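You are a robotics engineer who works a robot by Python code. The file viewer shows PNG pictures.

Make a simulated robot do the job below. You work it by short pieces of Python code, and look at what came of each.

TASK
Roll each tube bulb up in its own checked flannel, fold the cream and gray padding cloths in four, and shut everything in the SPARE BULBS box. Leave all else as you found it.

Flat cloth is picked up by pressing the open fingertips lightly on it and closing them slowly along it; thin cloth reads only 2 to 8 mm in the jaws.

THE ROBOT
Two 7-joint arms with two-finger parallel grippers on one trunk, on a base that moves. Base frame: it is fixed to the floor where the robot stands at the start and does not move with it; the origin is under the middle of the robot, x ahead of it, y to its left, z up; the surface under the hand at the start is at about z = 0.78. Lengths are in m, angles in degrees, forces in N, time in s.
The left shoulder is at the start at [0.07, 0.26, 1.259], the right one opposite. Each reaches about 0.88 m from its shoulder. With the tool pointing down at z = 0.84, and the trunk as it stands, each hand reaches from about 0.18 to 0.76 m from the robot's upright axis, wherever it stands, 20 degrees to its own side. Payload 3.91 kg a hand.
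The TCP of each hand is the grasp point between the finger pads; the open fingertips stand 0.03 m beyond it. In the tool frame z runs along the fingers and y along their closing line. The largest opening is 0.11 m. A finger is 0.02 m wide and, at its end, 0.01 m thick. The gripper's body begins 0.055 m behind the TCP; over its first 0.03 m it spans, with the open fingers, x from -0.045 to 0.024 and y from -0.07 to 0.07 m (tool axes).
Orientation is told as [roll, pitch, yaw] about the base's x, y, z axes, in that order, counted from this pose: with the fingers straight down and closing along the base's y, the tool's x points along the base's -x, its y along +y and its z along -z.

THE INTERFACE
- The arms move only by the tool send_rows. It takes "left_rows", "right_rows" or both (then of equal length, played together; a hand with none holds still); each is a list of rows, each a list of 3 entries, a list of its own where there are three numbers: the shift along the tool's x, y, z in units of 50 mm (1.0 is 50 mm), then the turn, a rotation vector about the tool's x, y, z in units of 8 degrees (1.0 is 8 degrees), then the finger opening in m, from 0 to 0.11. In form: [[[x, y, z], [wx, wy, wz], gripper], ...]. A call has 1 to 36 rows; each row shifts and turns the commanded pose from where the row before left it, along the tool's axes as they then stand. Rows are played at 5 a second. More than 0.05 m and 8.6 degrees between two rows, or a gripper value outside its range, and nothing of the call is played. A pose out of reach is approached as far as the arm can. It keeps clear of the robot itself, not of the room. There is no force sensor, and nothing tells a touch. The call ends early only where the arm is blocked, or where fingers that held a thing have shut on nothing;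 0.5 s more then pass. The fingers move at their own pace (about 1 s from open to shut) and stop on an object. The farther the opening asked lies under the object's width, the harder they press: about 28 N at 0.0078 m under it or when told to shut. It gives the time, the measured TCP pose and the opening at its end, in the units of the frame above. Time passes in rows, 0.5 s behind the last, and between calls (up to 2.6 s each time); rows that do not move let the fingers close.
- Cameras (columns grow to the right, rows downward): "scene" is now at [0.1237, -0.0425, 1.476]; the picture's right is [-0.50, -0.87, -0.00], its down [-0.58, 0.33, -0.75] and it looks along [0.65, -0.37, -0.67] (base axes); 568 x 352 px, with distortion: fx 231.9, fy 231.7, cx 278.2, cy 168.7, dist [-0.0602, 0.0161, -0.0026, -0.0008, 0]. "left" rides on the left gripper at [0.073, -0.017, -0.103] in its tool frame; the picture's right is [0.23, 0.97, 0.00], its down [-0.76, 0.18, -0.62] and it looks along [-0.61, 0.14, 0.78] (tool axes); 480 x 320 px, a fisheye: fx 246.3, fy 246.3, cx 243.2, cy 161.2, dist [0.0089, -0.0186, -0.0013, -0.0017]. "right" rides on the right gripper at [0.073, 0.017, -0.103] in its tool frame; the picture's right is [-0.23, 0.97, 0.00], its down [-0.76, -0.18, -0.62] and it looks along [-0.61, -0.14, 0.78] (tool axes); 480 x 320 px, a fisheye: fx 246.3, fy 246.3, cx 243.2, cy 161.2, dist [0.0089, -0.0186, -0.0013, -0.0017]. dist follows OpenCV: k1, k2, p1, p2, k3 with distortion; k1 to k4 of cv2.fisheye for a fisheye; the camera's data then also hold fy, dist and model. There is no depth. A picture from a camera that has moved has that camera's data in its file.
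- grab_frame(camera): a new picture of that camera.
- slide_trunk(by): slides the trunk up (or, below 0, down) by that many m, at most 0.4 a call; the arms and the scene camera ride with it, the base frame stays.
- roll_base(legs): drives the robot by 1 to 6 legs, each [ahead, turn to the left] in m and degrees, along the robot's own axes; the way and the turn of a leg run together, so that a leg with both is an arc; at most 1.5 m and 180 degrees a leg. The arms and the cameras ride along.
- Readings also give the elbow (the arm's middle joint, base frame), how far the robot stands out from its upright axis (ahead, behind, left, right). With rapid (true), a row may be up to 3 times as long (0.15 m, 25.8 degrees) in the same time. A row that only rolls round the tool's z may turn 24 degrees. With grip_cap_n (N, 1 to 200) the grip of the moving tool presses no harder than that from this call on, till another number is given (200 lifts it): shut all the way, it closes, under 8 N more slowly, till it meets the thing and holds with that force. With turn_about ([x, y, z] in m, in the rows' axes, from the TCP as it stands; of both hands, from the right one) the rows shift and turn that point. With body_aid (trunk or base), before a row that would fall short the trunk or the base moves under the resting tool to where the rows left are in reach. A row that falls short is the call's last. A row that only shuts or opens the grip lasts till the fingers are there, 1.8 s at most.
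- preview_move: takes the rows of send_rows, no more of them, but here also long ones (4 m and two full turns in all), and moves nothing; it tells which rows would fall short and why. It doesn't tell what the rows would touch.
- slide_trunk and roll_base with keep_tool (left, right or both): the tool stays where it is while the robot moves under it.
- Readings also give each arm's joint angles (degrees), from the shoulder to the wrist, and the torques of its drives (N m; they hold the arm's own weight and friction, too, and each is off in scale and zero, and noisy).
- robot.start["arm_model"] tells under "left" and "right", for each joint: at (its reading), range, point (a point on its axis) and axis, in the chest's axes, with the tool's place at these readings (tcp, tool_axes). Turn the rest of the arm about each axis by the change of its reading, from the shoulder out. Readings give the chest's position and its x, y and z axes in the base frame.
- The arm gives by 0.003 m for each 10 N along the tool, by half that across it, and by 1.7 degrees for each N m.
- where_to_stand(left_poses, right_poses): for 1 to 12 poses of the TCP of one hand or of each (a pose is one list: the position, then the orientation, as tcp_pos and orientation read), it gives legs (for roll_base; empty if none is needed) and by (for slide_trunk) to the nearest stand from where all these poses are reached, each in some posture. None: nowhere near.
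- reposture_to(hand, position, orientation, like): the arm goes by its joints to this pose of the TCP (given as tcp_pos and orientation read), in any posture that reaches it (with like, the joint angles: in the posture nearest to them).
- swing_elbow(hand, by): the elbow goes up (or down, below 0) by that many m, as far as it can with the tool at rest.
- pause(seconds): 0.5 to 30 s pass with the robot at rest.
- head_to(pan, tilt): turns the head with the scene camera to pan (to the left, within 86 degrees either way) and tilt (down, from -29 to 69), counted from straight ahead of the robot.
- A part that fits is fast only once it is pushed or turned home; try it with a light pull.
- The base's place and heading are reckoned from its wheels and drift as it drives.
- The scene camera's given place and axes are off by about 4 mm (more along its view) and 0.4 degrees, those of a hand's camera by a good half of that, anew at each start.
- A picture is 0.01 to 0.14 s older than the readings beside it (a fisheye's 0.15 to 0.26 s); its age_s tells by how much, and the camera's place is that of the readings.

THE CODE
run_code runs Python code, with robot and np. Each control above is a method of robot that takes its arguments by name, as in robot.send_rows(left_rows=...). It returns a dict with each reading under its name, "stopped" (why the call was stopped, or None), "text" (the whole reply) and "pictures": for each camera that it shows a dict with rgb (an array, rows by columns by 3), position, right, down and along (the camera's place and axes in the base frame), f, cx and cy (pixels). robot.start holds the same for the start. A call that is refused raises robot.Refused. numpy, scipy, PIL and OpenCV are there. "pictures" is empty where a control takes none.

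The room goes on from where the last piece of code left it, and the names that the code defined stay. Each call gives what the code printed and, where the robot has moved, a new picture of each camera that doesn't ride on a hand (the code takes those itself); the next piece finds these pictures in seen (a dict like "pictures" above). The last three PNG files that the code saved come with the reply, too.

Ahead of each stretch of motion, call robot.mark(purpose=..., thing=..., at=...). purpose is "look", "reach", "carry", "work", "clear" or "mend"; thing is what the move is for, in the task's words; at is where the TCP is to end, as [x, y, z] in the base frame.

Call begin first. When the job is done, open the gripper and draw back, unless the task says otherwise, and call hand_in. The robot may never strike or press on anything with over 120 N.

Request:
begin()

```text
The code runs in /workdir/runs/start0.
time: 0.0
left_tcp_pos: [0.3853, -0.0253, 1.2187]
left_orientation: [0.0, 0.2, 0.0]
left_width: 0.1099
left_joint angles: [149.8, -5.3, -119.8, 108.6, -34.4, 45.7, -148.7]
left_joint torques: [14.08, 6.85, 3.69, -5.8, 0.01, -0.02, 0.06]
left_elbow: [0.271, 0.198, 1.575]
right_tcp_pos: [0.4247, -0.4697, 1.11]
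right_orientation: [0.0, 0.0, 0.0]
right_width: 0.1099
right_joint angles: [-28.6, 127.5, 20.8, 115.5, -63.4, 23.3, 137.3]
right_joint torques: [17.9, 9.04, 5.11, -2.87, -0.11, 0.09, 0.01]
right_elbow: [0.21, -0.554, 1.455]
trunk travel left (down, up): [-0.769, 0.171]
robot x, y, heading: [-0.0002, 0.0023, -0.0]
stands out: [0.48, 0.28, 0.32, 0.64]
chest position: [0.0002, -0.0003, 1.2587]
chest axes: [[1.0, 0.0, -0.0001], [0.0, 1.0, 0.0002], [0.0001, -0.0002, 1.0]]
head pan, tilt: [-29.9, 41.7]
at 0 s; pictures: scene
```

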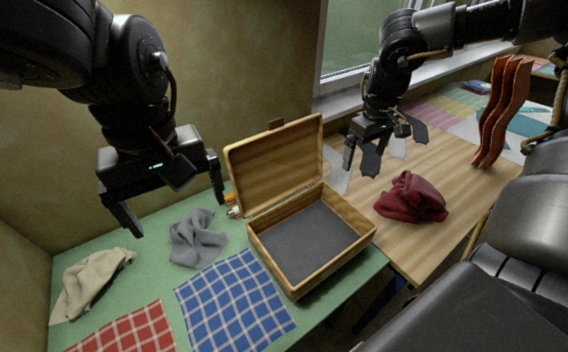

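```python
import numpy as np, cv2, json
from PIL import Image
print(robot.start.keys())
print(robot.start['arm_model'])
for c in ['scene','left','right']:
    r=robot.grab_frame(camera=c)
    p=r['pictures'][c]
    print(c,{k:v for k,v in p.items() if k!='rgb'})
    im=Image.fromarray(p['rgb']); im.resize((im.width*2,im.height*2),Image.LANCZOS).save(f'{c}.png')
print(r['text'])
```

```text
dict_keys(['stopped', 'text', 'time', 'left_tcp_pos', 'left_orientation', 'left_width', 'left_joint angles', 'left_joint torques', 'left_elbow', 'right_tcp_pos', 'right_orientation', 'right_width', 'right_joint angles', 'right_joint torques', 'right_elbow', 'trunk travel left (down, up)', 'robot x, y, heading', 'stands out', 'chest position', 'chest axes', 'head pan, tilt', 'pictures', 'arm_model'])
{'left': {'at': [149.85, -5.29, -119.76, 108.6, -34.41, 45.74, -148.66], 'range': [[-66.0, 170.0], [-23.0, 147.0], [-147.0, 147.0], [2.0, 144.0], [-84.0, 84.0], [-115.0, 115.0], [-172.0, 172.0]], 'point': [[0.0698, 0.1881, 0.0], [0.0698, 0.2604, 0.0], [0.1266, 0.25, 0.0978], [0.2711, 0.1988, 0.316], [0.3382, 0.0043, 0.2044], [0.3855, -0.0246, 0.1502], [0.3854, -0.0246, 0.0952]], 'axis': [[0.0, -1.0, 0.0002], [-0.8648, 0.0001, 0.5022], [-0.5, 0.0919, -0.8611], [0.7737, 0.4942, -0.3965], [-0.598, 0.3629, -0.7147], [0.5201, 0.8541, -0.0015], [0.0027, 0.0002, 1.0]], 'slides': [False, False, False, False, False, False, False], 'tcp': [0.385, -0.0247, -0.0398], 'tool_axes': [[-1.0, -0.0001, 0.0027], [-0.0001, 1.0, -0.0002], [-0.0027, -0.0002, -1.0]]}, 'right': {'at': [-28.65, 127.46, 20.8, 115.48, -63.39, 23.28, 137.28], 'range': [[-66.0, 170.0], [-23.0, 147.0], [-147.0, 147.0], [2.0, 144.0], [-84.0, 84.0], [-115.0, 115.0], [-172.0, 172.0]], 'point': [[0.0698, -0.1875, 0.0001], [0.0698, -0.2599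, 0.0001], [0.1029, -0.3499, 0.0608], [0.2098, -0.5535, 0.196], [0.4018, -0.4483, 0.1129], [0.4243, -0.4691, 0.0417], [0.4243, -0.4691, -0.0133]], 'axis': [[0.0, -1.0, 0.0002], [-0.8776, 0.0001, 0.4793], [0.2915, -0.7936, 0.534], [0.0441, 0.5688, 0.8213], [0.6743, -0.6235, 0.3956], [0.6788, 0.7343, 0.0004], [0.0006, 0.0, -1.0]], 'slides': [False, False, False, False, False, False, False], 'tcp': [0.4244, -0.4691, -0.1483], 'tool_axes': [[-1.0, 0.0006, -0.0006], [0.0006, 1.0, 0.0], [0.0006, 0.0, -1.0]]}}
scene {'position': array([ 0.1237, -0.0425,  1.476 ]), 'right': array([-4.978e-01, -8.673e-01, -1.000e-04]), 'down': array([-0.5776,  0.3316, -0.7459]), 'along': array([ 0.647 , -0.3712, -0.666 ]), 'f': 231.9, 'cx': 278.2, 'cy': 168.7, 'fy': 231.7, 'dist': array([-0.0602,  0.0161, -0.0026, -0.0008,  0.    ]), 'model': 'radial', 'age_s': 0.018}
left {'position': array([ 0.3127, -0.0417,  1.3213]), 'right': array([-2.264e-01,  9.740e-01,  8.000e-04]), 'down': array([0.7634, 0.1769, 0.6212]), 'along': array([ 0.605 ,  0.1412, -0.7836]), 'f': 246.3, 'cx': 243.2, 'cy': 161.2, 'fy': 246.3, 'dist': array([ 0.0089, -0.0186, -0.0013, -0.0017]), 'model': 'fisheye', 'age_s': 0.22}
right {'position': array([ 0.3518, -0.453 ,  1.2131]), 'right': array([2.289e-01, 9.734e-01, 9.000e-04]), 'down': array([ 0.761 , -0.1796,  0.6233]), 'along': array([ 0.6069, -0.142 , -0.782 ]), 'f': 246.3, 'cx': 243.2, 'cy': 161.2, 'fy': 246.3, 'dist': array([ 0.0089, -0.0186, -0.0013, -0.0017]), 'model': 'fisheye', 'age_s': 0.249}
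taken
at 0 s; pictures: scene.png, left.png, right.png
```

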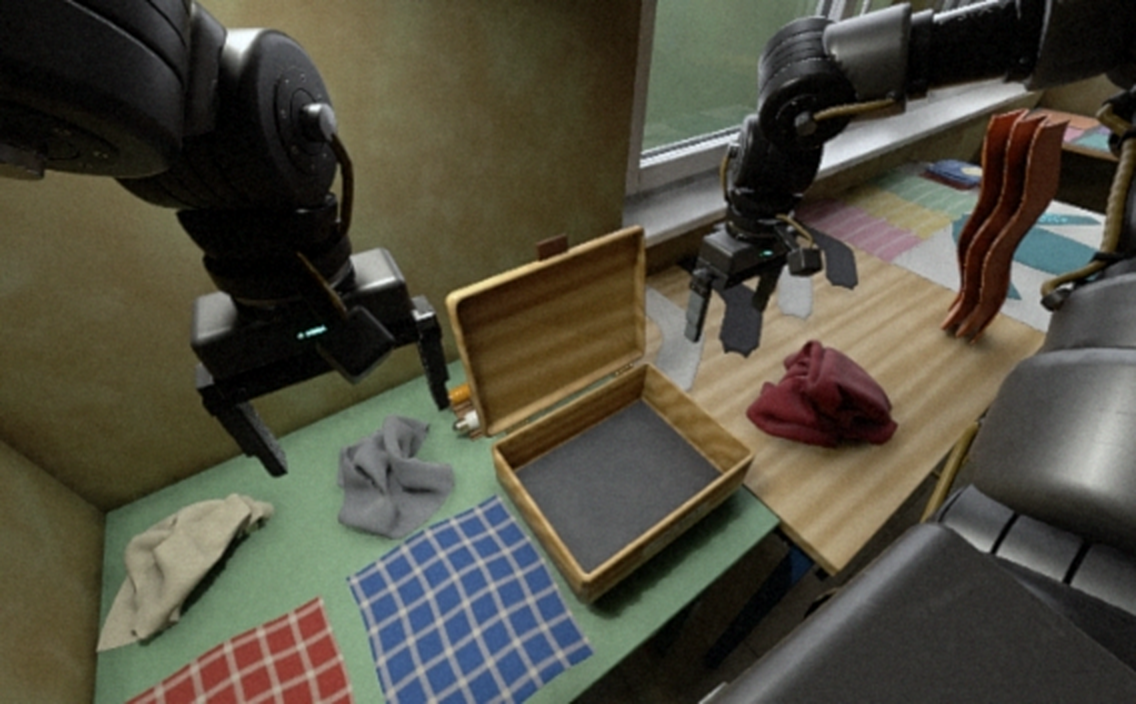

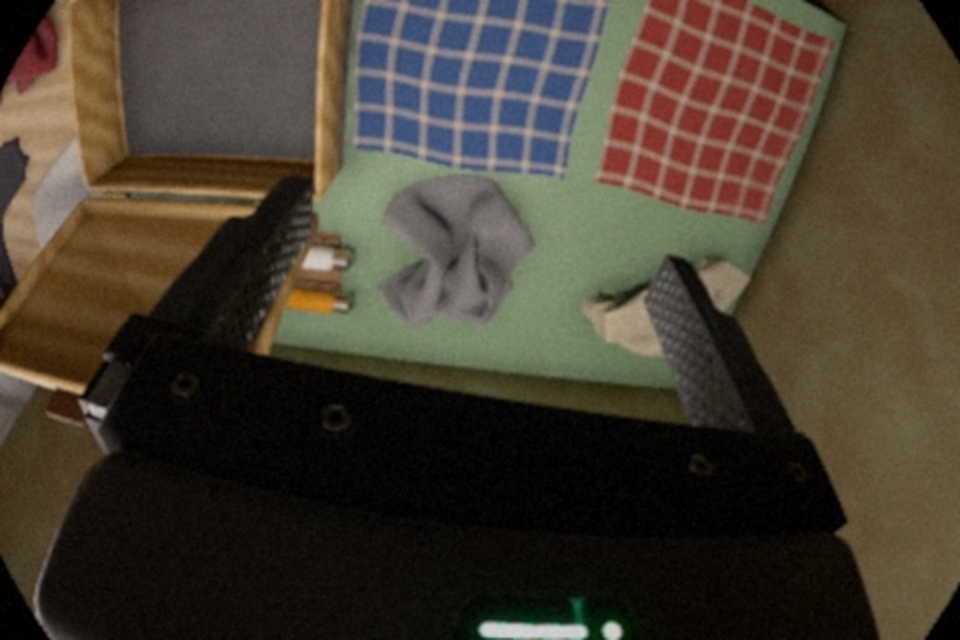

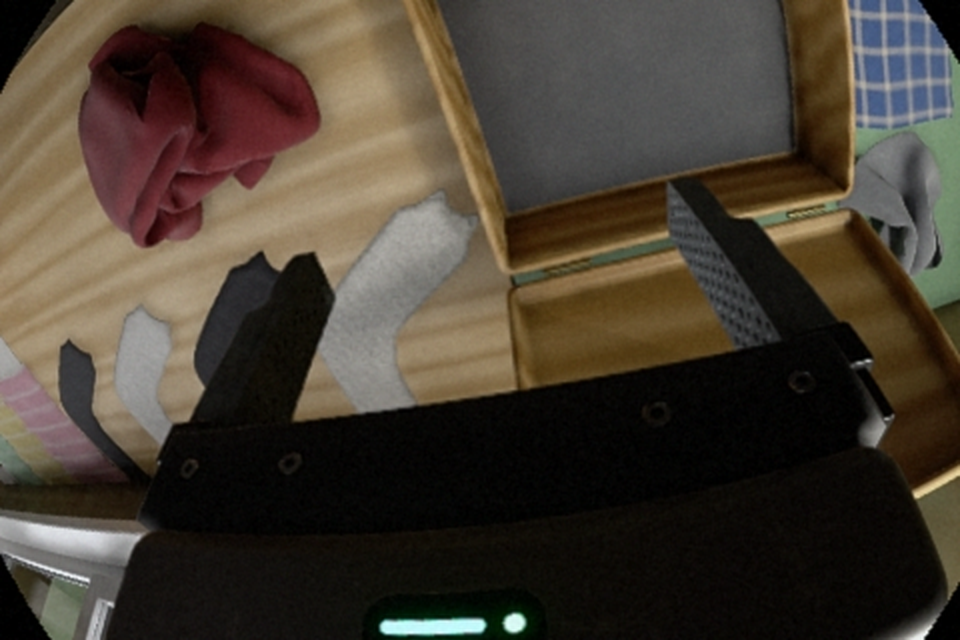

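```python
import numpy as np, cv2
from PIL import Image, ImageDraw
from scipy.spatial.transform import Rotation as Rot
def camR(p): return np.stack([p['right'],p['down'],p['along']],0)
def proj(p,X):
    X=np.atleast_2d(np.asarray(X,float)); Xc=(X-p['position'])@camR(p).T
    d=p['dist']
    if p['model']=='fisheye':
        r=np.hypot(Xc[:,0],Xc[:,1]); th=np.arctan2(r,Xc[:,2])
        td=th*(1+d[0]*th**2+d[1]*th**4+d[2]*th**6+d[3]*th**8)
        s=td/np.maximum(r,1e-9); x=Xc[:,0]*s; y=Xc[:,1]*s
        bad=th>1.45
    else:
        a=Xc[:,0]/Xc[:,2]; b=Xc[:,1]/Xc[:,2]; r2=a*a+b*b
        k=1+d[0]*r2+d[1]*r2**2+d[4]*r2**3
        x=a*k+2*d[2]*a*b+d[3]*(r2+2*a*a); y=b*k+d[2]*(r2+2*b*b)+2*d[3]*a*b
        bad=(Xc[:,2]<0.01)|(r2>3.5)
    uv=np.stack([p['f']*x+p['cx'],p['fy']*y+p['cy']],1); uv[bad]=-1e4
    return uv
def ray(p,uv):
    uv=np.atleast_2d(np.asarray(uv,float))
    K=np.array([[p['f'],0,p['cx']],[0,p['fy'],p['cy']],[0,0,1]])
    if p['model']=='fisheye':
        x=(uv[:,0]-p['cx'])/p['f']; y=(uv[:,1]-p['cy'])/p['fy']; td=np.hypot(x,y); th=td.copy(); d=p['dist']
        for i in range(30): th=td/(1+d[0]*th**2+d[1]*th**4+d[2]*th**6+d[3]*th**8)
        s=np.sin(th)/np.maximum(td,1e-9); v=np.stack([x*s,y*s,np.cos(th)],1)
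    else:
        n=cv2.undistortPointsIter(uv.reshape(-1,1,2),K,np.array(p['dist'],float),None,None,(3,50,1e-9)).reshape(-1,2)
        v=np.c_[n,np.ones(len(n))]; v/=np.linalg.norm(v,axis=1)[:,None]
    return v@camR(p)
def onz(p,uv,z):
    v=ray(p,uv); t=(z-p['position'][2])/v[:,2]; return p['position']+v*t[:,None]
def tri(obs):
    A=np.zeros((3,3)); b=np.zeros(3); L=[]
    for p,uv in obs:
        v=ray(p,uv)[0]; M=np.eye(3)-np.outer(v,v); A+=M; b+=M@p['position']; L.append((M,p['position']))
    X=np.linalg.solve(A,b); return X,[round(float(np.linalg.norm(M@(X-o))),4) for M,o in L]
def ortho(p,z,xr,yr,s=1000,name=None,grid=0.05,rgb=None):
    # picture: up = +x, left = +y
    xs=xr[1]-(np.arange(int((xr[1]-xr[0])*s))+.5)/s; ys=yr[1]-(np.arange(int((yr[1]-yr[0])*s))+.5)/s
    Y,X=np.meshgrid(ys,xs); uv=proj(p,np.c_[X.ravel(),Y.ravel(),np.full(X.size,z)]).astype(np.float32)
    im=cv2.remap(p['rgb'] if rgb is None else rgb,uv[:,0].reshape(X.shape),uv[:,1].reshape(X.shape),cv2.INTER_CUBIC)
    if name:
        I=Image.fromarray(im); D=ImageDraw.Draw(I,'RGBA')
        if grid:
            for x in np.arange(np.ceil(xr[0]/grid-1e-6)*grid,xr[1],grid):
                r=(xr[1]-x)*s; D.line([(0,r),(I.width,r)],fill=(255,255,0,60)); D.text((2,r-11),f'{x:.2f}',fill=(255,255,0,255))
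            for y in np.arange(np.ceil(yr[0]/grid-1e-6)*grid,yr[1],grid):
                c=(yr[1]-y)*s; D.line([(c,0),(c,I.height)],fill=(255,255,0,60)); D.text((c+2,2),f'{y:.2f}',fill=(255,255,0,255))
        I.save(name)
    return im
def show(p,name,k=2,box=None,gamma=1.0):
    a=p['rgb']
    if gamma!=1: a=(255*(a/255.)**gamma).astype(np.uint8)
    im=Image.fromarray(a)
    if box: im=im.crop(box)
    im.resize((int(im.width*k),int(im.height*k)),Image.BICUBIC).save(name)
def grab(c,n=1):
    ps=[robot.grab_frame(camera=c)['pictures'][c] for i in range(n)]
    p=dict(ps[-1]); p['rgb']=np.mean([q['rgb'] for q in ps],0).round().astype(np.uint8); return p
P={}
for c in ['scene','left','right']: P[c+'0']=grab(c,6)
robot.mark(purpose='look',thing='table with cloths and bulbs',at=[0.385,-0.025,1.219])
r=robot.head_to(pan=12,tilt=55)
print(r['text'])
P['s1']=grab('scene',6); show(P['s1'],'a.png')
```

```text
time: 1.5
left_tcp_pos: [0.3854, -0.0253, 1.2187]
left_orientation: [0.0, 0.2, 0.0]
left_width: 0.1099
left_joint angles: [149.8, -5.3, -119.8, 108.6, -34.4, 45.7, -148.7]
left_joint torques: [13.92, 7.12, 3.28, -5.34, -0.06, 0.01, 0.06]
left_elbow: [0.271, 0.198, 1.575]
right_tcp_pos: [0.4247, -0.4697, 1.11]
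right_orientation: [0.0, 0.0, 0.0]
right_width: 0.1099
right_joint angles: [-28.6, 127.5, 20.8, 115.5, -63.4, 23.3, 137.3]
right_joint torques: [17.82, 9.02, 5.52, -2.75, -0.1, 0.16, 0.05]
right_elbow: [0.21, -0.554, 1.455]
trunk travel left (down, up): [-0.769, 0.171]
robot x, y, heading: [-0.0002, 0.0023, -0.0]
stands out: [0.48, 0.28, 0.32, 0.64]
chest position: [0.0002, -0.0003, 1.2587]
chest axes: [[1.0, 0.0, -0.0002], [0.0, 1.0, 0.0002], [0.0002, -0.0002, 1.0]]
head pan, tilt: [12.0, 55.1]
at 1 s; pictures: scene, a.png
```

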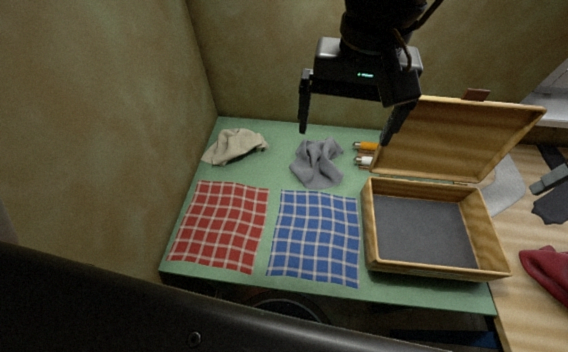

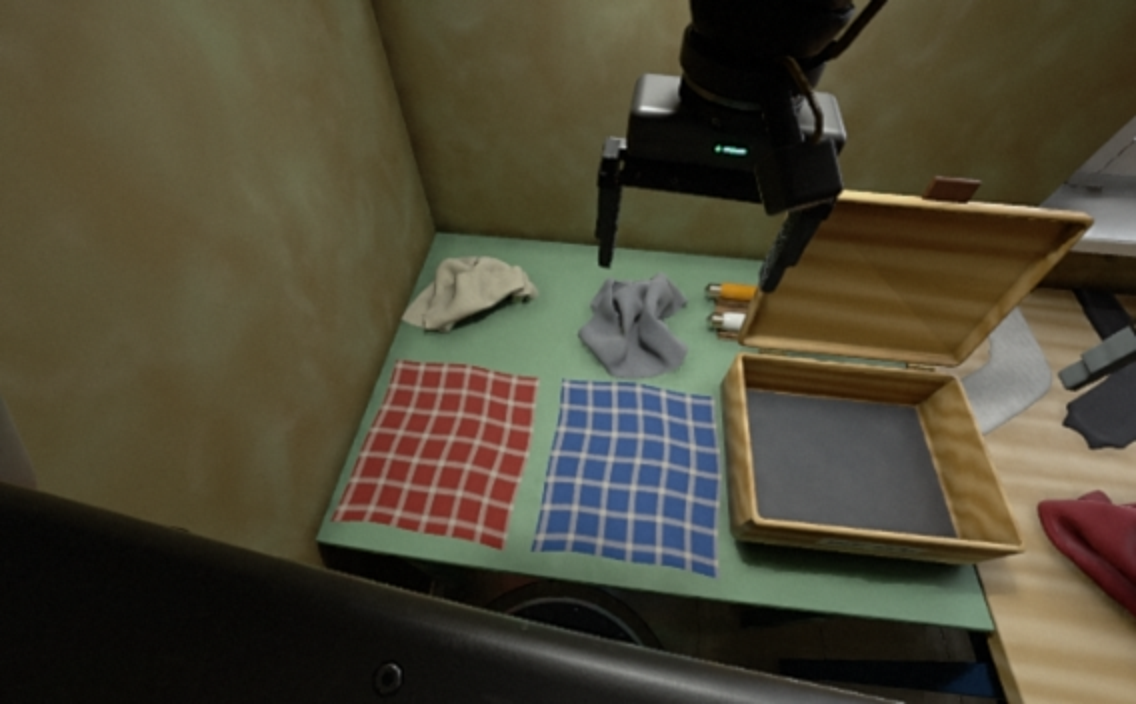

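```python
ortho(P['s1'],0.78,(0.2,1.0),(-0.6,0.65),s=1000,name='a.png')
ortho(P['left0'],0.78,(0.2,1.0),(-0.6,0.65),s=1000,name='b.png')
ortho(P['scene0'],0.78,(0.2,1.0),(-0.6,0.65),s=1000,name='c.png')
print({k:v for k,v in P['s1'].items() if k!='rgb'})
```

```text
{'position': array([0.1214, 0.0148, 1.4576]), 'right': array([ 2.087e-01, -9.780e-01, -3.000e-04]), 'down': array([-0.802 , -0.171 , -0.5724]), 'along': array([ 0.5597,  0.1197, -0.82  ]), 'f': 231.9, 'cx': 278.2, 'cy': 168.7, 'fy': 231.7, 'dist': array([-0.0602,  0.0161, -0.0026, -0.0008,  0.    ]), 'model': 'radial', 'age_s': 0.046}
at 1 s; pictures: a.png, b.png, c.png
```

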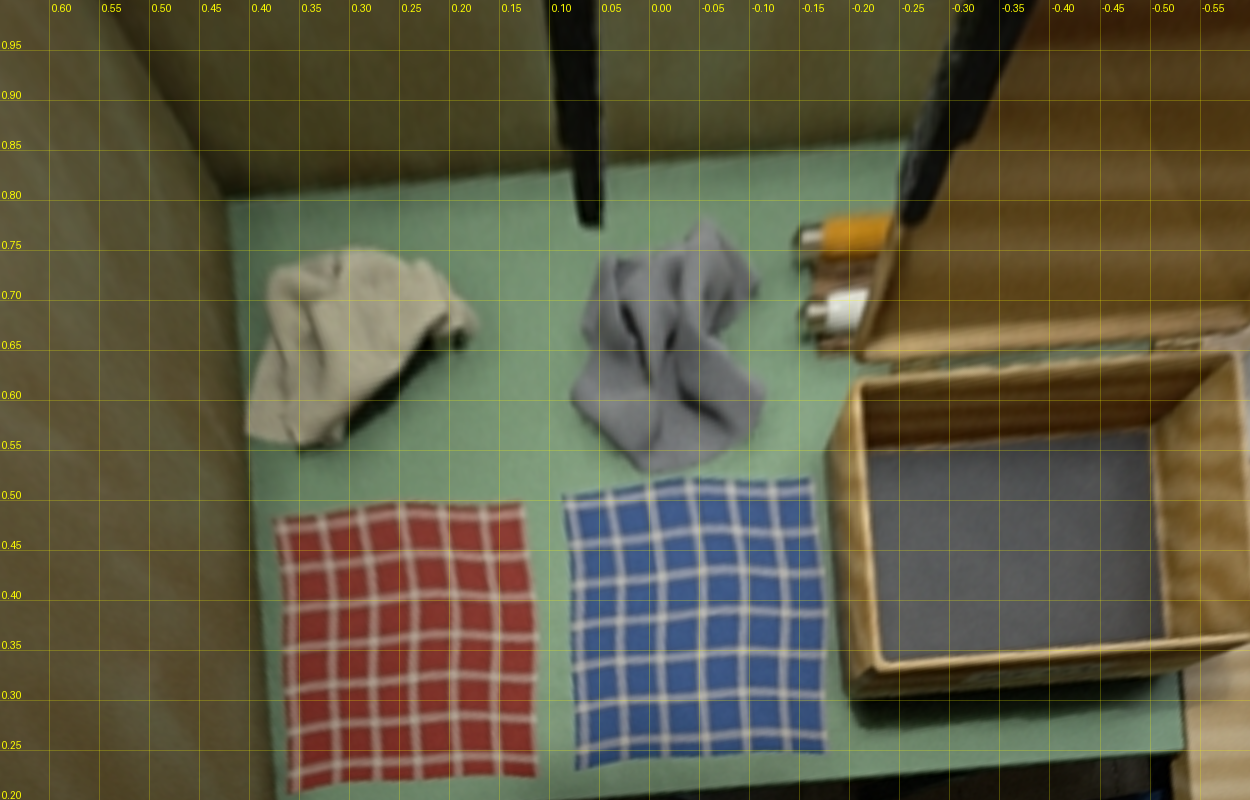

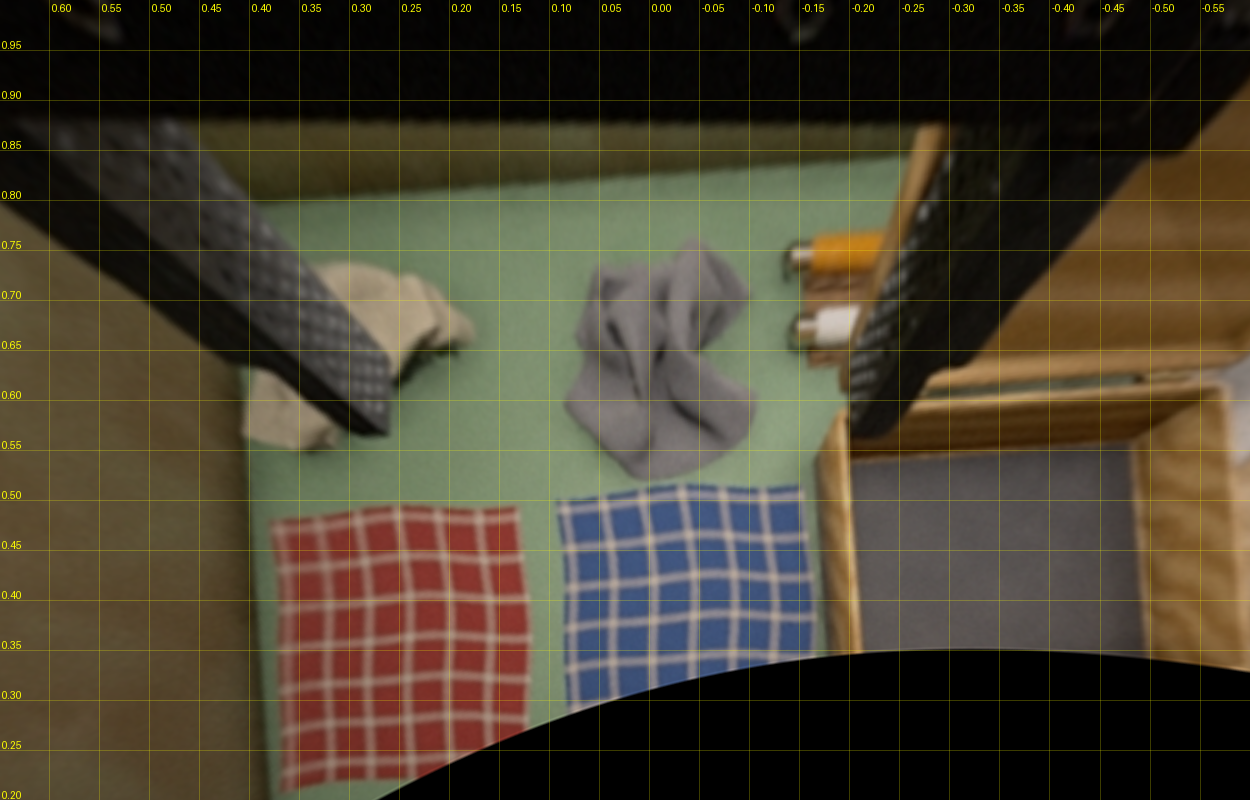

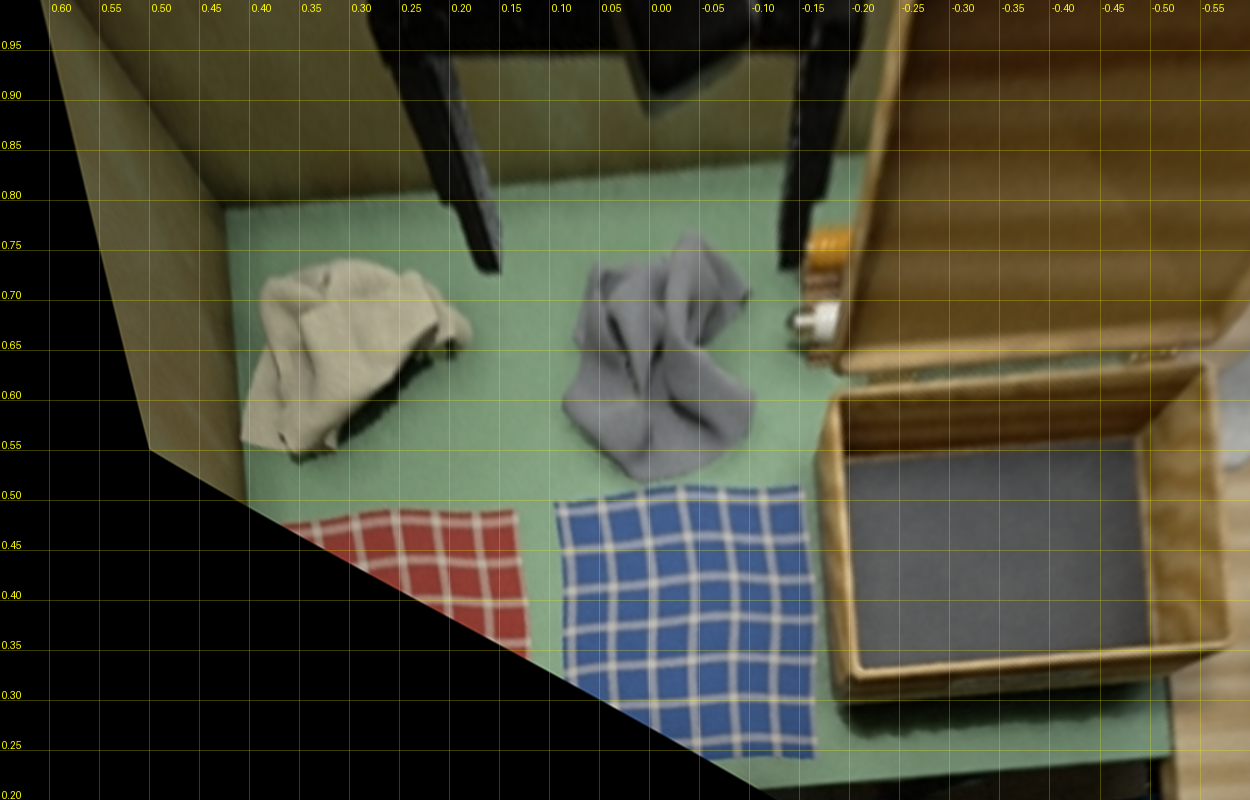

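```python
def zoom(p,box,k,name,gamma=1.0,step=10):
    a=p['rgb']
    if gamma!=1: a=(255*(a/255.)**gamma).astype(np.uint8)
    im=Image.fromarray(a).crop(box); im=im.resize((im.width*k,im.height*k),Image.BICUBIC)
    D=ImageDraw.Draw(im,'RGBA')
    if step:
        for u in range(int(np.ceil(box[0]/step))*step,box[2],step):
            c=(u-box[0]+.5)*k; D.line([(c,0),(c,im.height)],fill=(255,255,0,40)); D.text((c+1,1),str(u),fill=(255,255,0,255))
        for v in range(int(np.ceil(box[1]/step))*step,box[3],step):
            c=(v-box[1]+.5)*k; D.line([(0,c),(im.width,c)],fill=(255,255,0,40)); D.text((1,c+1),str(v),fill=(255,255,0,255))
    im.save(name)
zoom(P['s1'],(340,80,560,320),5,'a.png',0.8)
zoom(P['scene0'],(205,100,400,315),5,'b.png',0.8)
zoom(P['left0'],(0,0,200,230),5,'c.png',0.8)
```

```text
at 1 s; pictures: a.png, b.png, c.png
```

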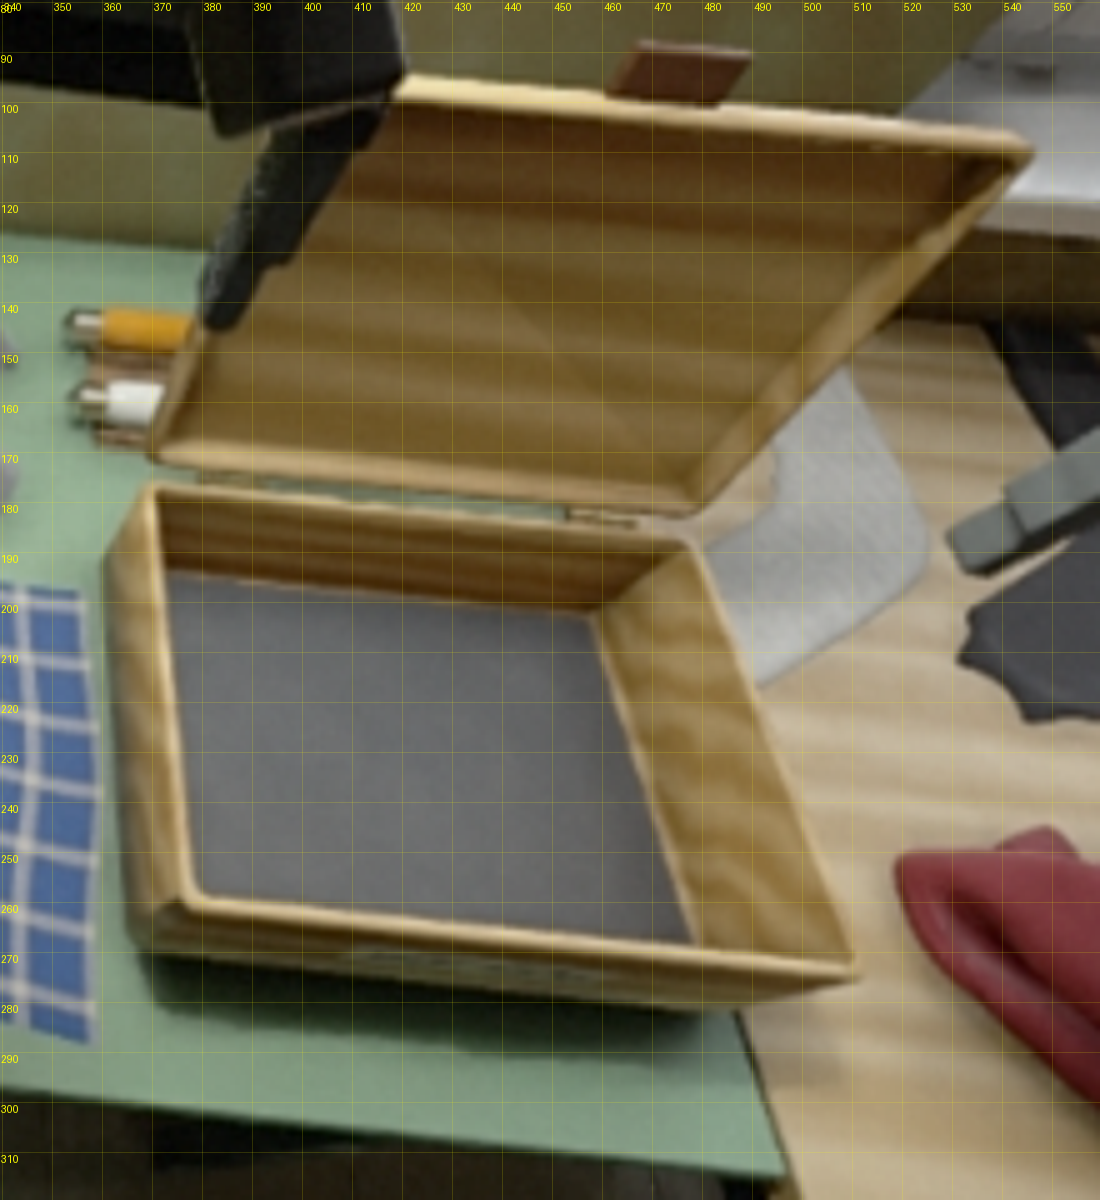

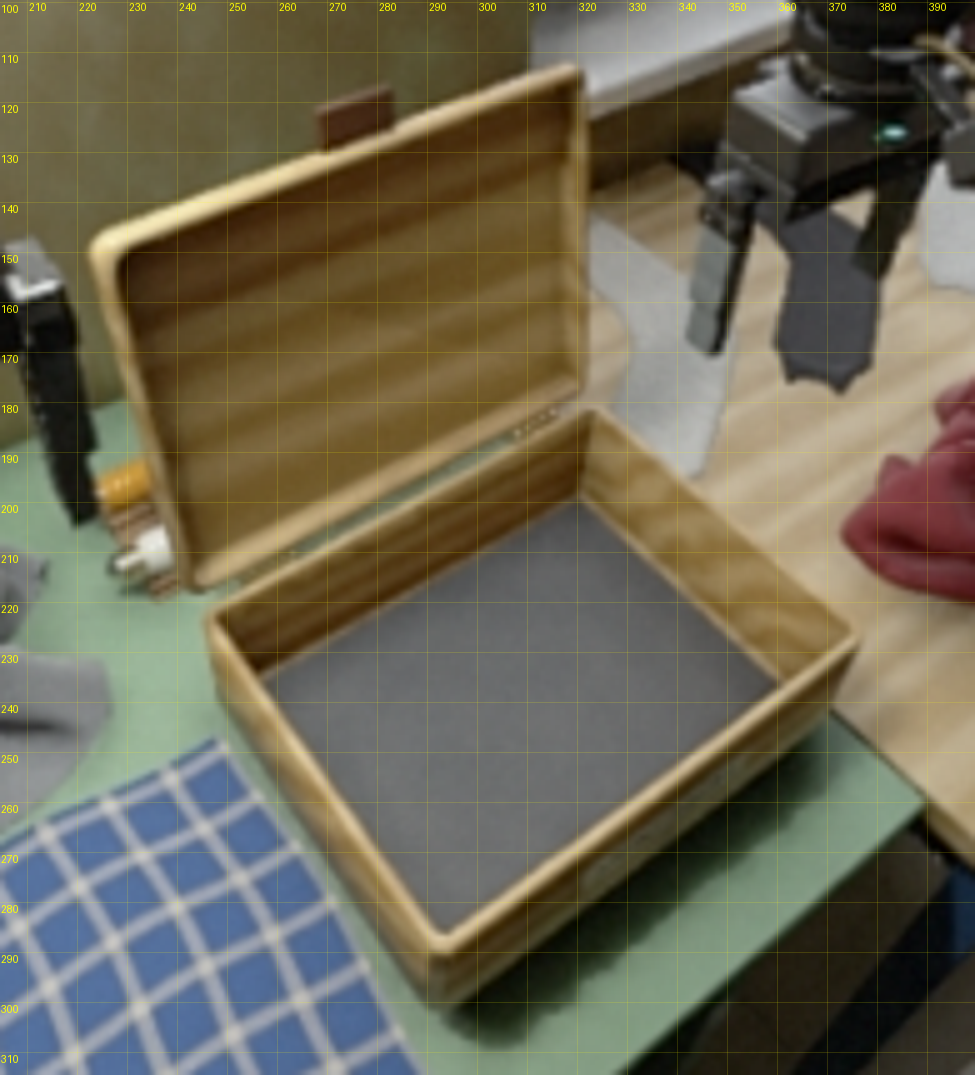

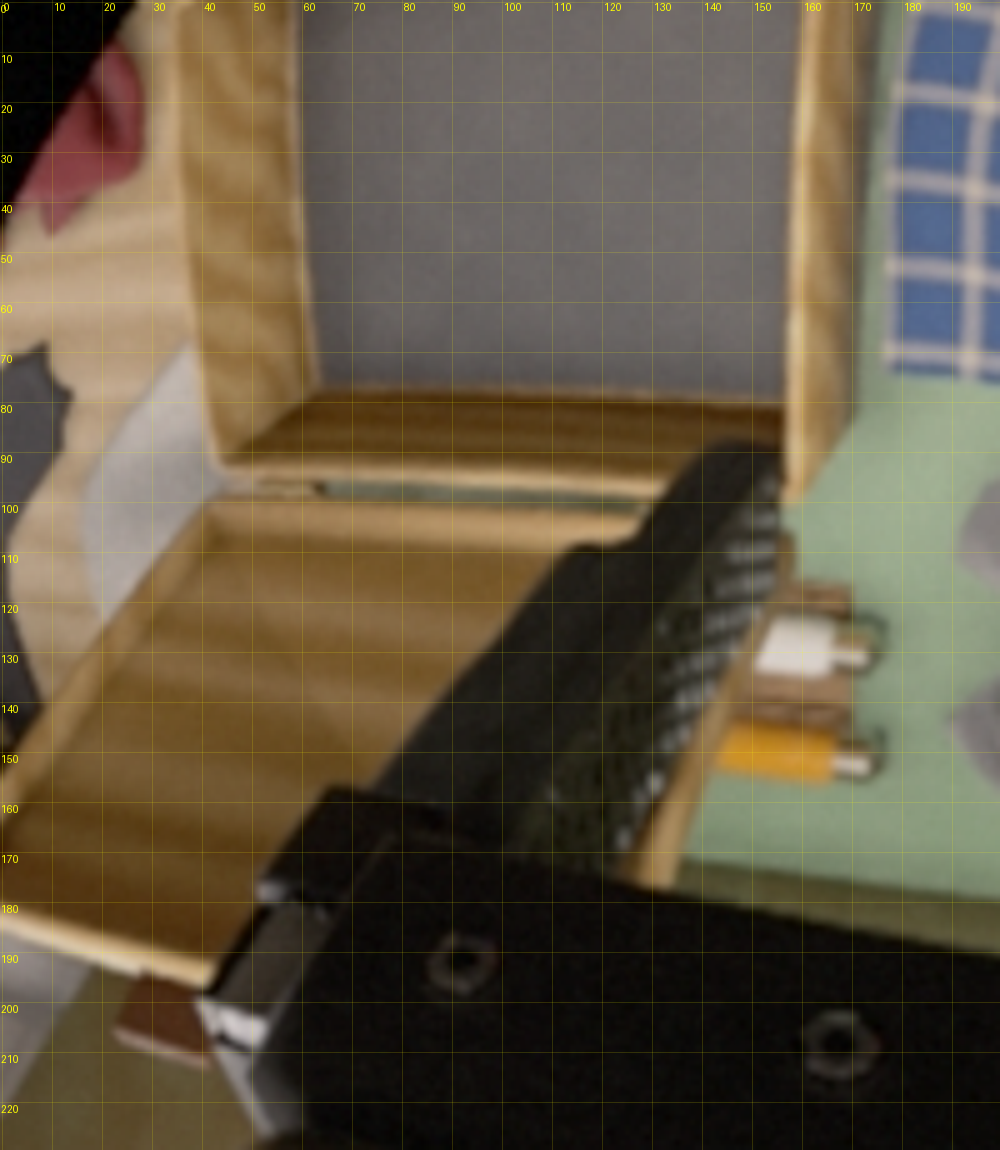

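```python
s1,s0,l0,r0=P['s1'],P['scene0'],P['left0'],P['right0']
np.set_printoptions(precision=3,suppress=True,linewidth=150)
pts={
'rim back left':[(s1,(369.5,177)),(s0,(246.5,222.5)),(l0,(158.5,100)),(r0,(425,98))],
'rim back right':[(s1,(477,187.5)),(s0,(323,182)),(l0,(43,93)),(r0,(254,136))],
'rim front left':[(s1,(377,260)),(s0,(293,289))],
'rim front right':[(s1,(510,274)),(s0,(375.5,226.5))],
'floor back right':[(s1,(458,202.5)),(s0,(320,200)),(l0,(62,76)),(r0,(253,105))],
'lid top right':[(s1,(545,109)),(s0,(320,113))],
'tab TL':[(s1,(467.5,88.5)),(s0,(267.5,121.5)),(l0,(41,212.5))],
'tab TR':[(s1,(489.5,90.5)),(s0,(282,117.5)),(l0,(22.5,206))],
'lid bot left':[(s1,(370.5,171.5)),(s0,(243,217)),(r0,(426,105))],
'lid bot right':[(s1,(478,182)),(s0,(321,178)),(l0,(41,100)),(r0,(256,144))],
'white left end (glass)':[(s1,(361,160)),(s0,(233,210)),(l0,(166,129))],
'orange left end (glass)':[(s1,(360.5,145.3)),(l0,(166,150.5))],
'blue far right':[(s1,(356,197.5)),(s0,(248.5,247.5)),(l0,(176.5,74))],
}
for k,o in pts.items(): print(k,*tri(o))
zoom(r0,(190,0,480,260),4,'c.png',0.8)
```

```text
rim back left [ 0.543 -0.169  0.876] [0.0062, 0.0044, 0.0048, 0.0042]
rim back right [ 0.563 -0.484  0.88 ] [0.0093, 0.0043, 0.006, 0.0011]
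rim front left [ 0.278 -0.167  0.95 ] [0.0013, 0.0013]
rim front right [ 0.296 -0.433  0.967] [0.0009, 0.0009]
floor back right [ 0.552 -0.478  0.796] [0.0111, 0.0067, 0.0046, 0.0028]
lid top right [ 0.548 -0.412  1.18 ] [0.001, 0.001]
tab TL [ 0.624 -0.3    1.15 ] [0.0077, 0.0036, 0.0056]
tab TR [ 0.624 -0.346  1.15 ] [0.0085, 0.0038, 0.0054]
lid bot left [ 0.557 -0.17   0.886] [0.0055, 0.0059, 0.0009]
lid bot right [ 0.575 -0.483  0.891] [0.0093, 0.0044, 0.0044, 0.0017]
white left end (glass) [ 0.613 -0.15   0.866] [0.0025, 0.0012, 0.0034]
orange left end (glass) [ 0.645 -0.138  0.901] [0.0025, 0.0025]
blue far right [ 0.501 -0.149  0.81 ] [0.0059, 0.0065, 0.0041]
at 1 s; pictures: c.png
```

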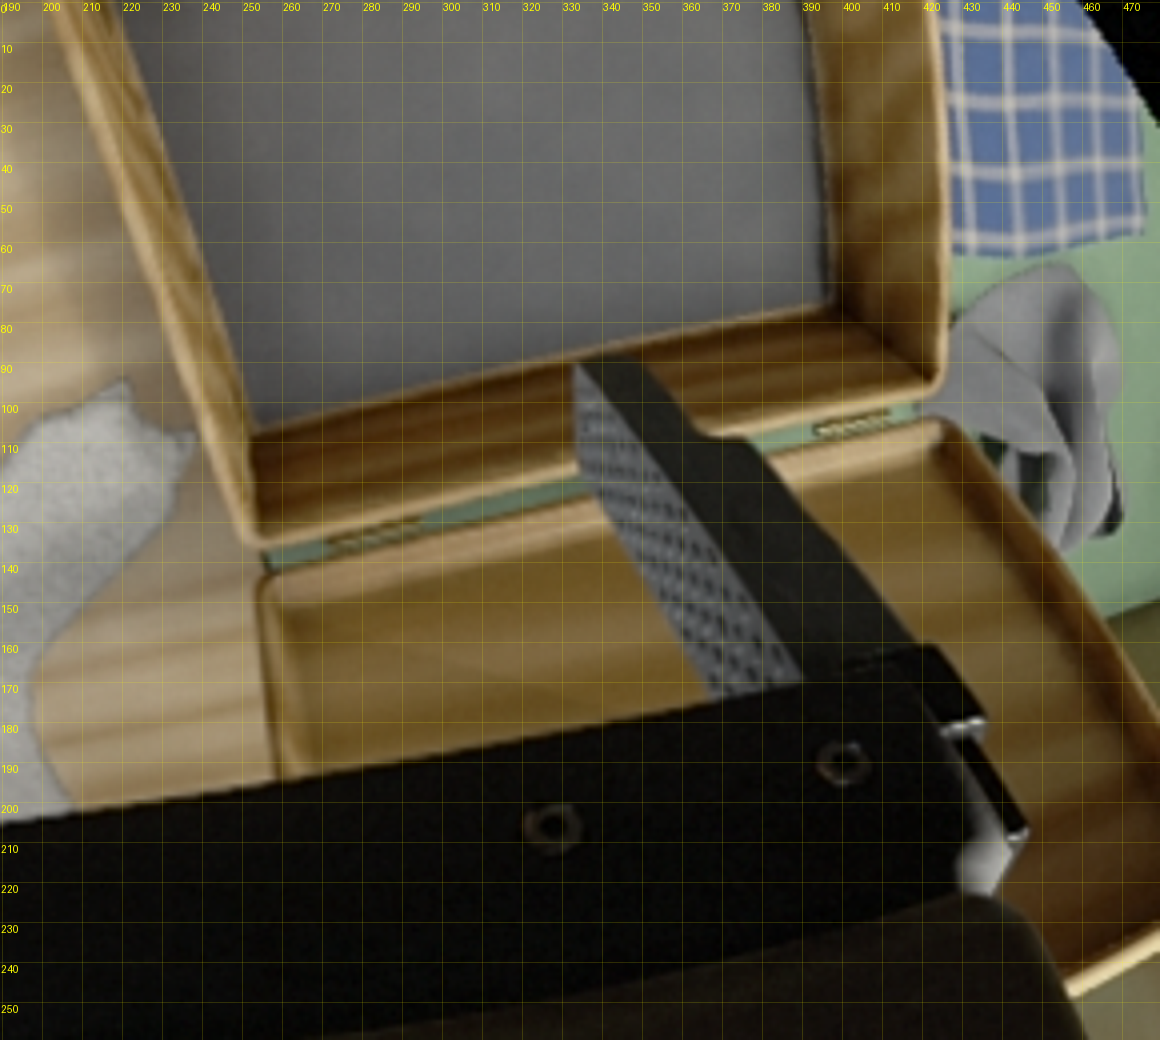

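```python
from scipy.optimize import least_squares
R0=np.diag([-1.,1,-1])
def RofO(o): return Rot.from_euler('xyz',o,degrees=True).as_matrix()@R0
def OofR(R): return Rot.from_matrix(R@R0).as_euler('xyz',degrees=True)
def Rax(ax,deg): ax=np.array(ax,float); return Rot.from_rotvec(ax/np.linalg.norm(ax)*np.radians(deg)).as_matrix()
def Rzy(z,y):
    z=np.array(z,float); z/=np.linalg.norm(z); y=np.array(y,float); y-=z*(y@z); y/=np.linalg.norm(y); return np.stack([np.cross(y,z),y,z],1)
AM=robot.start['arm_model']
def fk(h,q,chest=None):
    m=AM[h]; R=np.eye(3); t=np.zeros(3); pts=[]
    for i in range(7):
        p=np.array(m['point'][i]); pts.append(R@p+t)
        Ri=Rax(m['axis'][i],q[i]-m['at'][i]); t=t+R@(p-Ri@p); R=R@Ri
    T=R@np.array(m['tcp'])+t; A=R@np.array(m['tool_axes']).T; pts=np.array(pts)
    if chest is None: chest=(np.array(ST['chest position']),np.array(ST['chest axes']).T)
    c,C=chest
    return C@T+c, C@A, pts@C.T+c
def ik(h,pos,R,q0,chest=None,w=0.002):
    rg=np.array(AM[h]['range']); q0=np.clip(q0,rg[:,0]+1.01,rg[:,1]-1.01)
    def f(q):
        T,A,_=fk(h,q,chest); return np.r_[(T-pos)*100,Rot.from_matrix(A@R.T).as_rotvec()*20,w*(q-q0)]
    s=least_squares(f,q0,bounds=(rg[:,0]+1,rg[:,1]-1)); e=f(s.x)
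    return s.x,np.linalg.norm(e[:3])/100,np.degrees(np.linalg.norm(e[3:6])/20)
ST=dict(r) if 'chest position' in r else dict(robot.start)
print(fk('left',ST['left_joint angles']))
def cur(h): return np.array(ST[h+'_tcp_pos']),RofO(ST[h+'_orientation'])
def longrows(h,wps,start=None):
    p,R=start or cur(h); rows=[]
    for (p2,R2,g) in wps:
        p2=np.array(p2,float)
        rows.append([list(R.T@(p2-p)/0.05),list(Rot.from_matrix(R.T@R2).as_rotvec(degrees=True)/8),g]); p,R=p2,R2
    return [[[float(x) for x in a],[float(x) for x in b],float(g)] for a,b,g in rows]
Rg=Rzy([0,-0.6,-0.8],[1,0,0])
print(OofR(Rg))
for tgt in [(0.65,-0.17,0.83),(0.72,-0.17,0.83)]:
  for Rg in [Rzy([0,-0.6,-0.8],[1,0,0]),Rzy([0,-0.6,-0.8],[-1,0,0])]:
    print(robot.preview_move(left_rows=longrows('left',[(tgt,Rg,0.06)]))['text'])
    print(robot.where_to_stand(left_poses=[list(tgt)+list(map(float,OofR(Rg)))])['text'])
```

```text
(array([ 0.385, -0.025,  1.218]), array([[-1.   ,  0.   , -0.003],
       [ 0.   ,  1.   ,  0.   ],
       [ 0.003,  0.   , -1.   ]]), array([[ 0.07 ,  0.188,  1.259],
       [ 0.07 ,  0.26 ,  1.259],
       [ 0.127,  0.25 ,  1.356],
       [ 0.272,  0.198,  1.574],
       [ 0.339,  0.004,  1.463],
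       [ 0.386, -0.025,  1.408],
       [ 0.386, -0.025,  1.353]]))
[  0.   -36.87 -90.  ]
left hand would fall short: row 1 (row 1: the arm would meet the robot's body; short by 0.347 m and 68.0 degrees; the last pose is in reach with the trunk moved by -0.1 m; with body_aid the robot looks for a place from which the rows are in reach)
legs: [[0.0, -45.0], [0.2121, 0.0], [0.0, 45.0]]
by: 0.0
left hand would fall short: row 1 (row 1: joint 2, 3 at its end (1 is at the shoulder); short by 0.037 m and 7.0 degrees; the last pose is in reach with the trunk moved by -0.1 m; with body_aid the robot looks for a place from which the rows are in reach)
legs: [[0.0, -45.0], [0.2121, 0.0], [0.0, 45.0]]
by: 0.0
left hand would fall short: row 1 (row 1: the arm would meet the robot's body; short by 0.385 m and 69.0 degrees; no clear posture reaches the last pose from here; it does with the base 0.1 m ahead and 0.0 to the left and the trunk moved by -0.3; with body_aid the robot looks for a place from which the rows are in reach)
legs: [[0.0, -18.4], [0.2372, 0.0], [0.0, 18.4]]
by: -0.1
left hand would fall short: row 1 (row 1: joint 2, 3 at its end (1 is at the shoulder); short by 0.119 m and 21.0 degrees; no clear posture reaches the last pose from here; it does with the base 0.1 m ahead and 0.0 to the left and the trunk moved by -0.3; with body_aid the robot looks for a place from which the rows are in reach)
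legs: [[0.0, -18.4], [0.2372, 0.0], [0.0, 18.4]]
by: -0.1
at 1 s; pictures: scene
```

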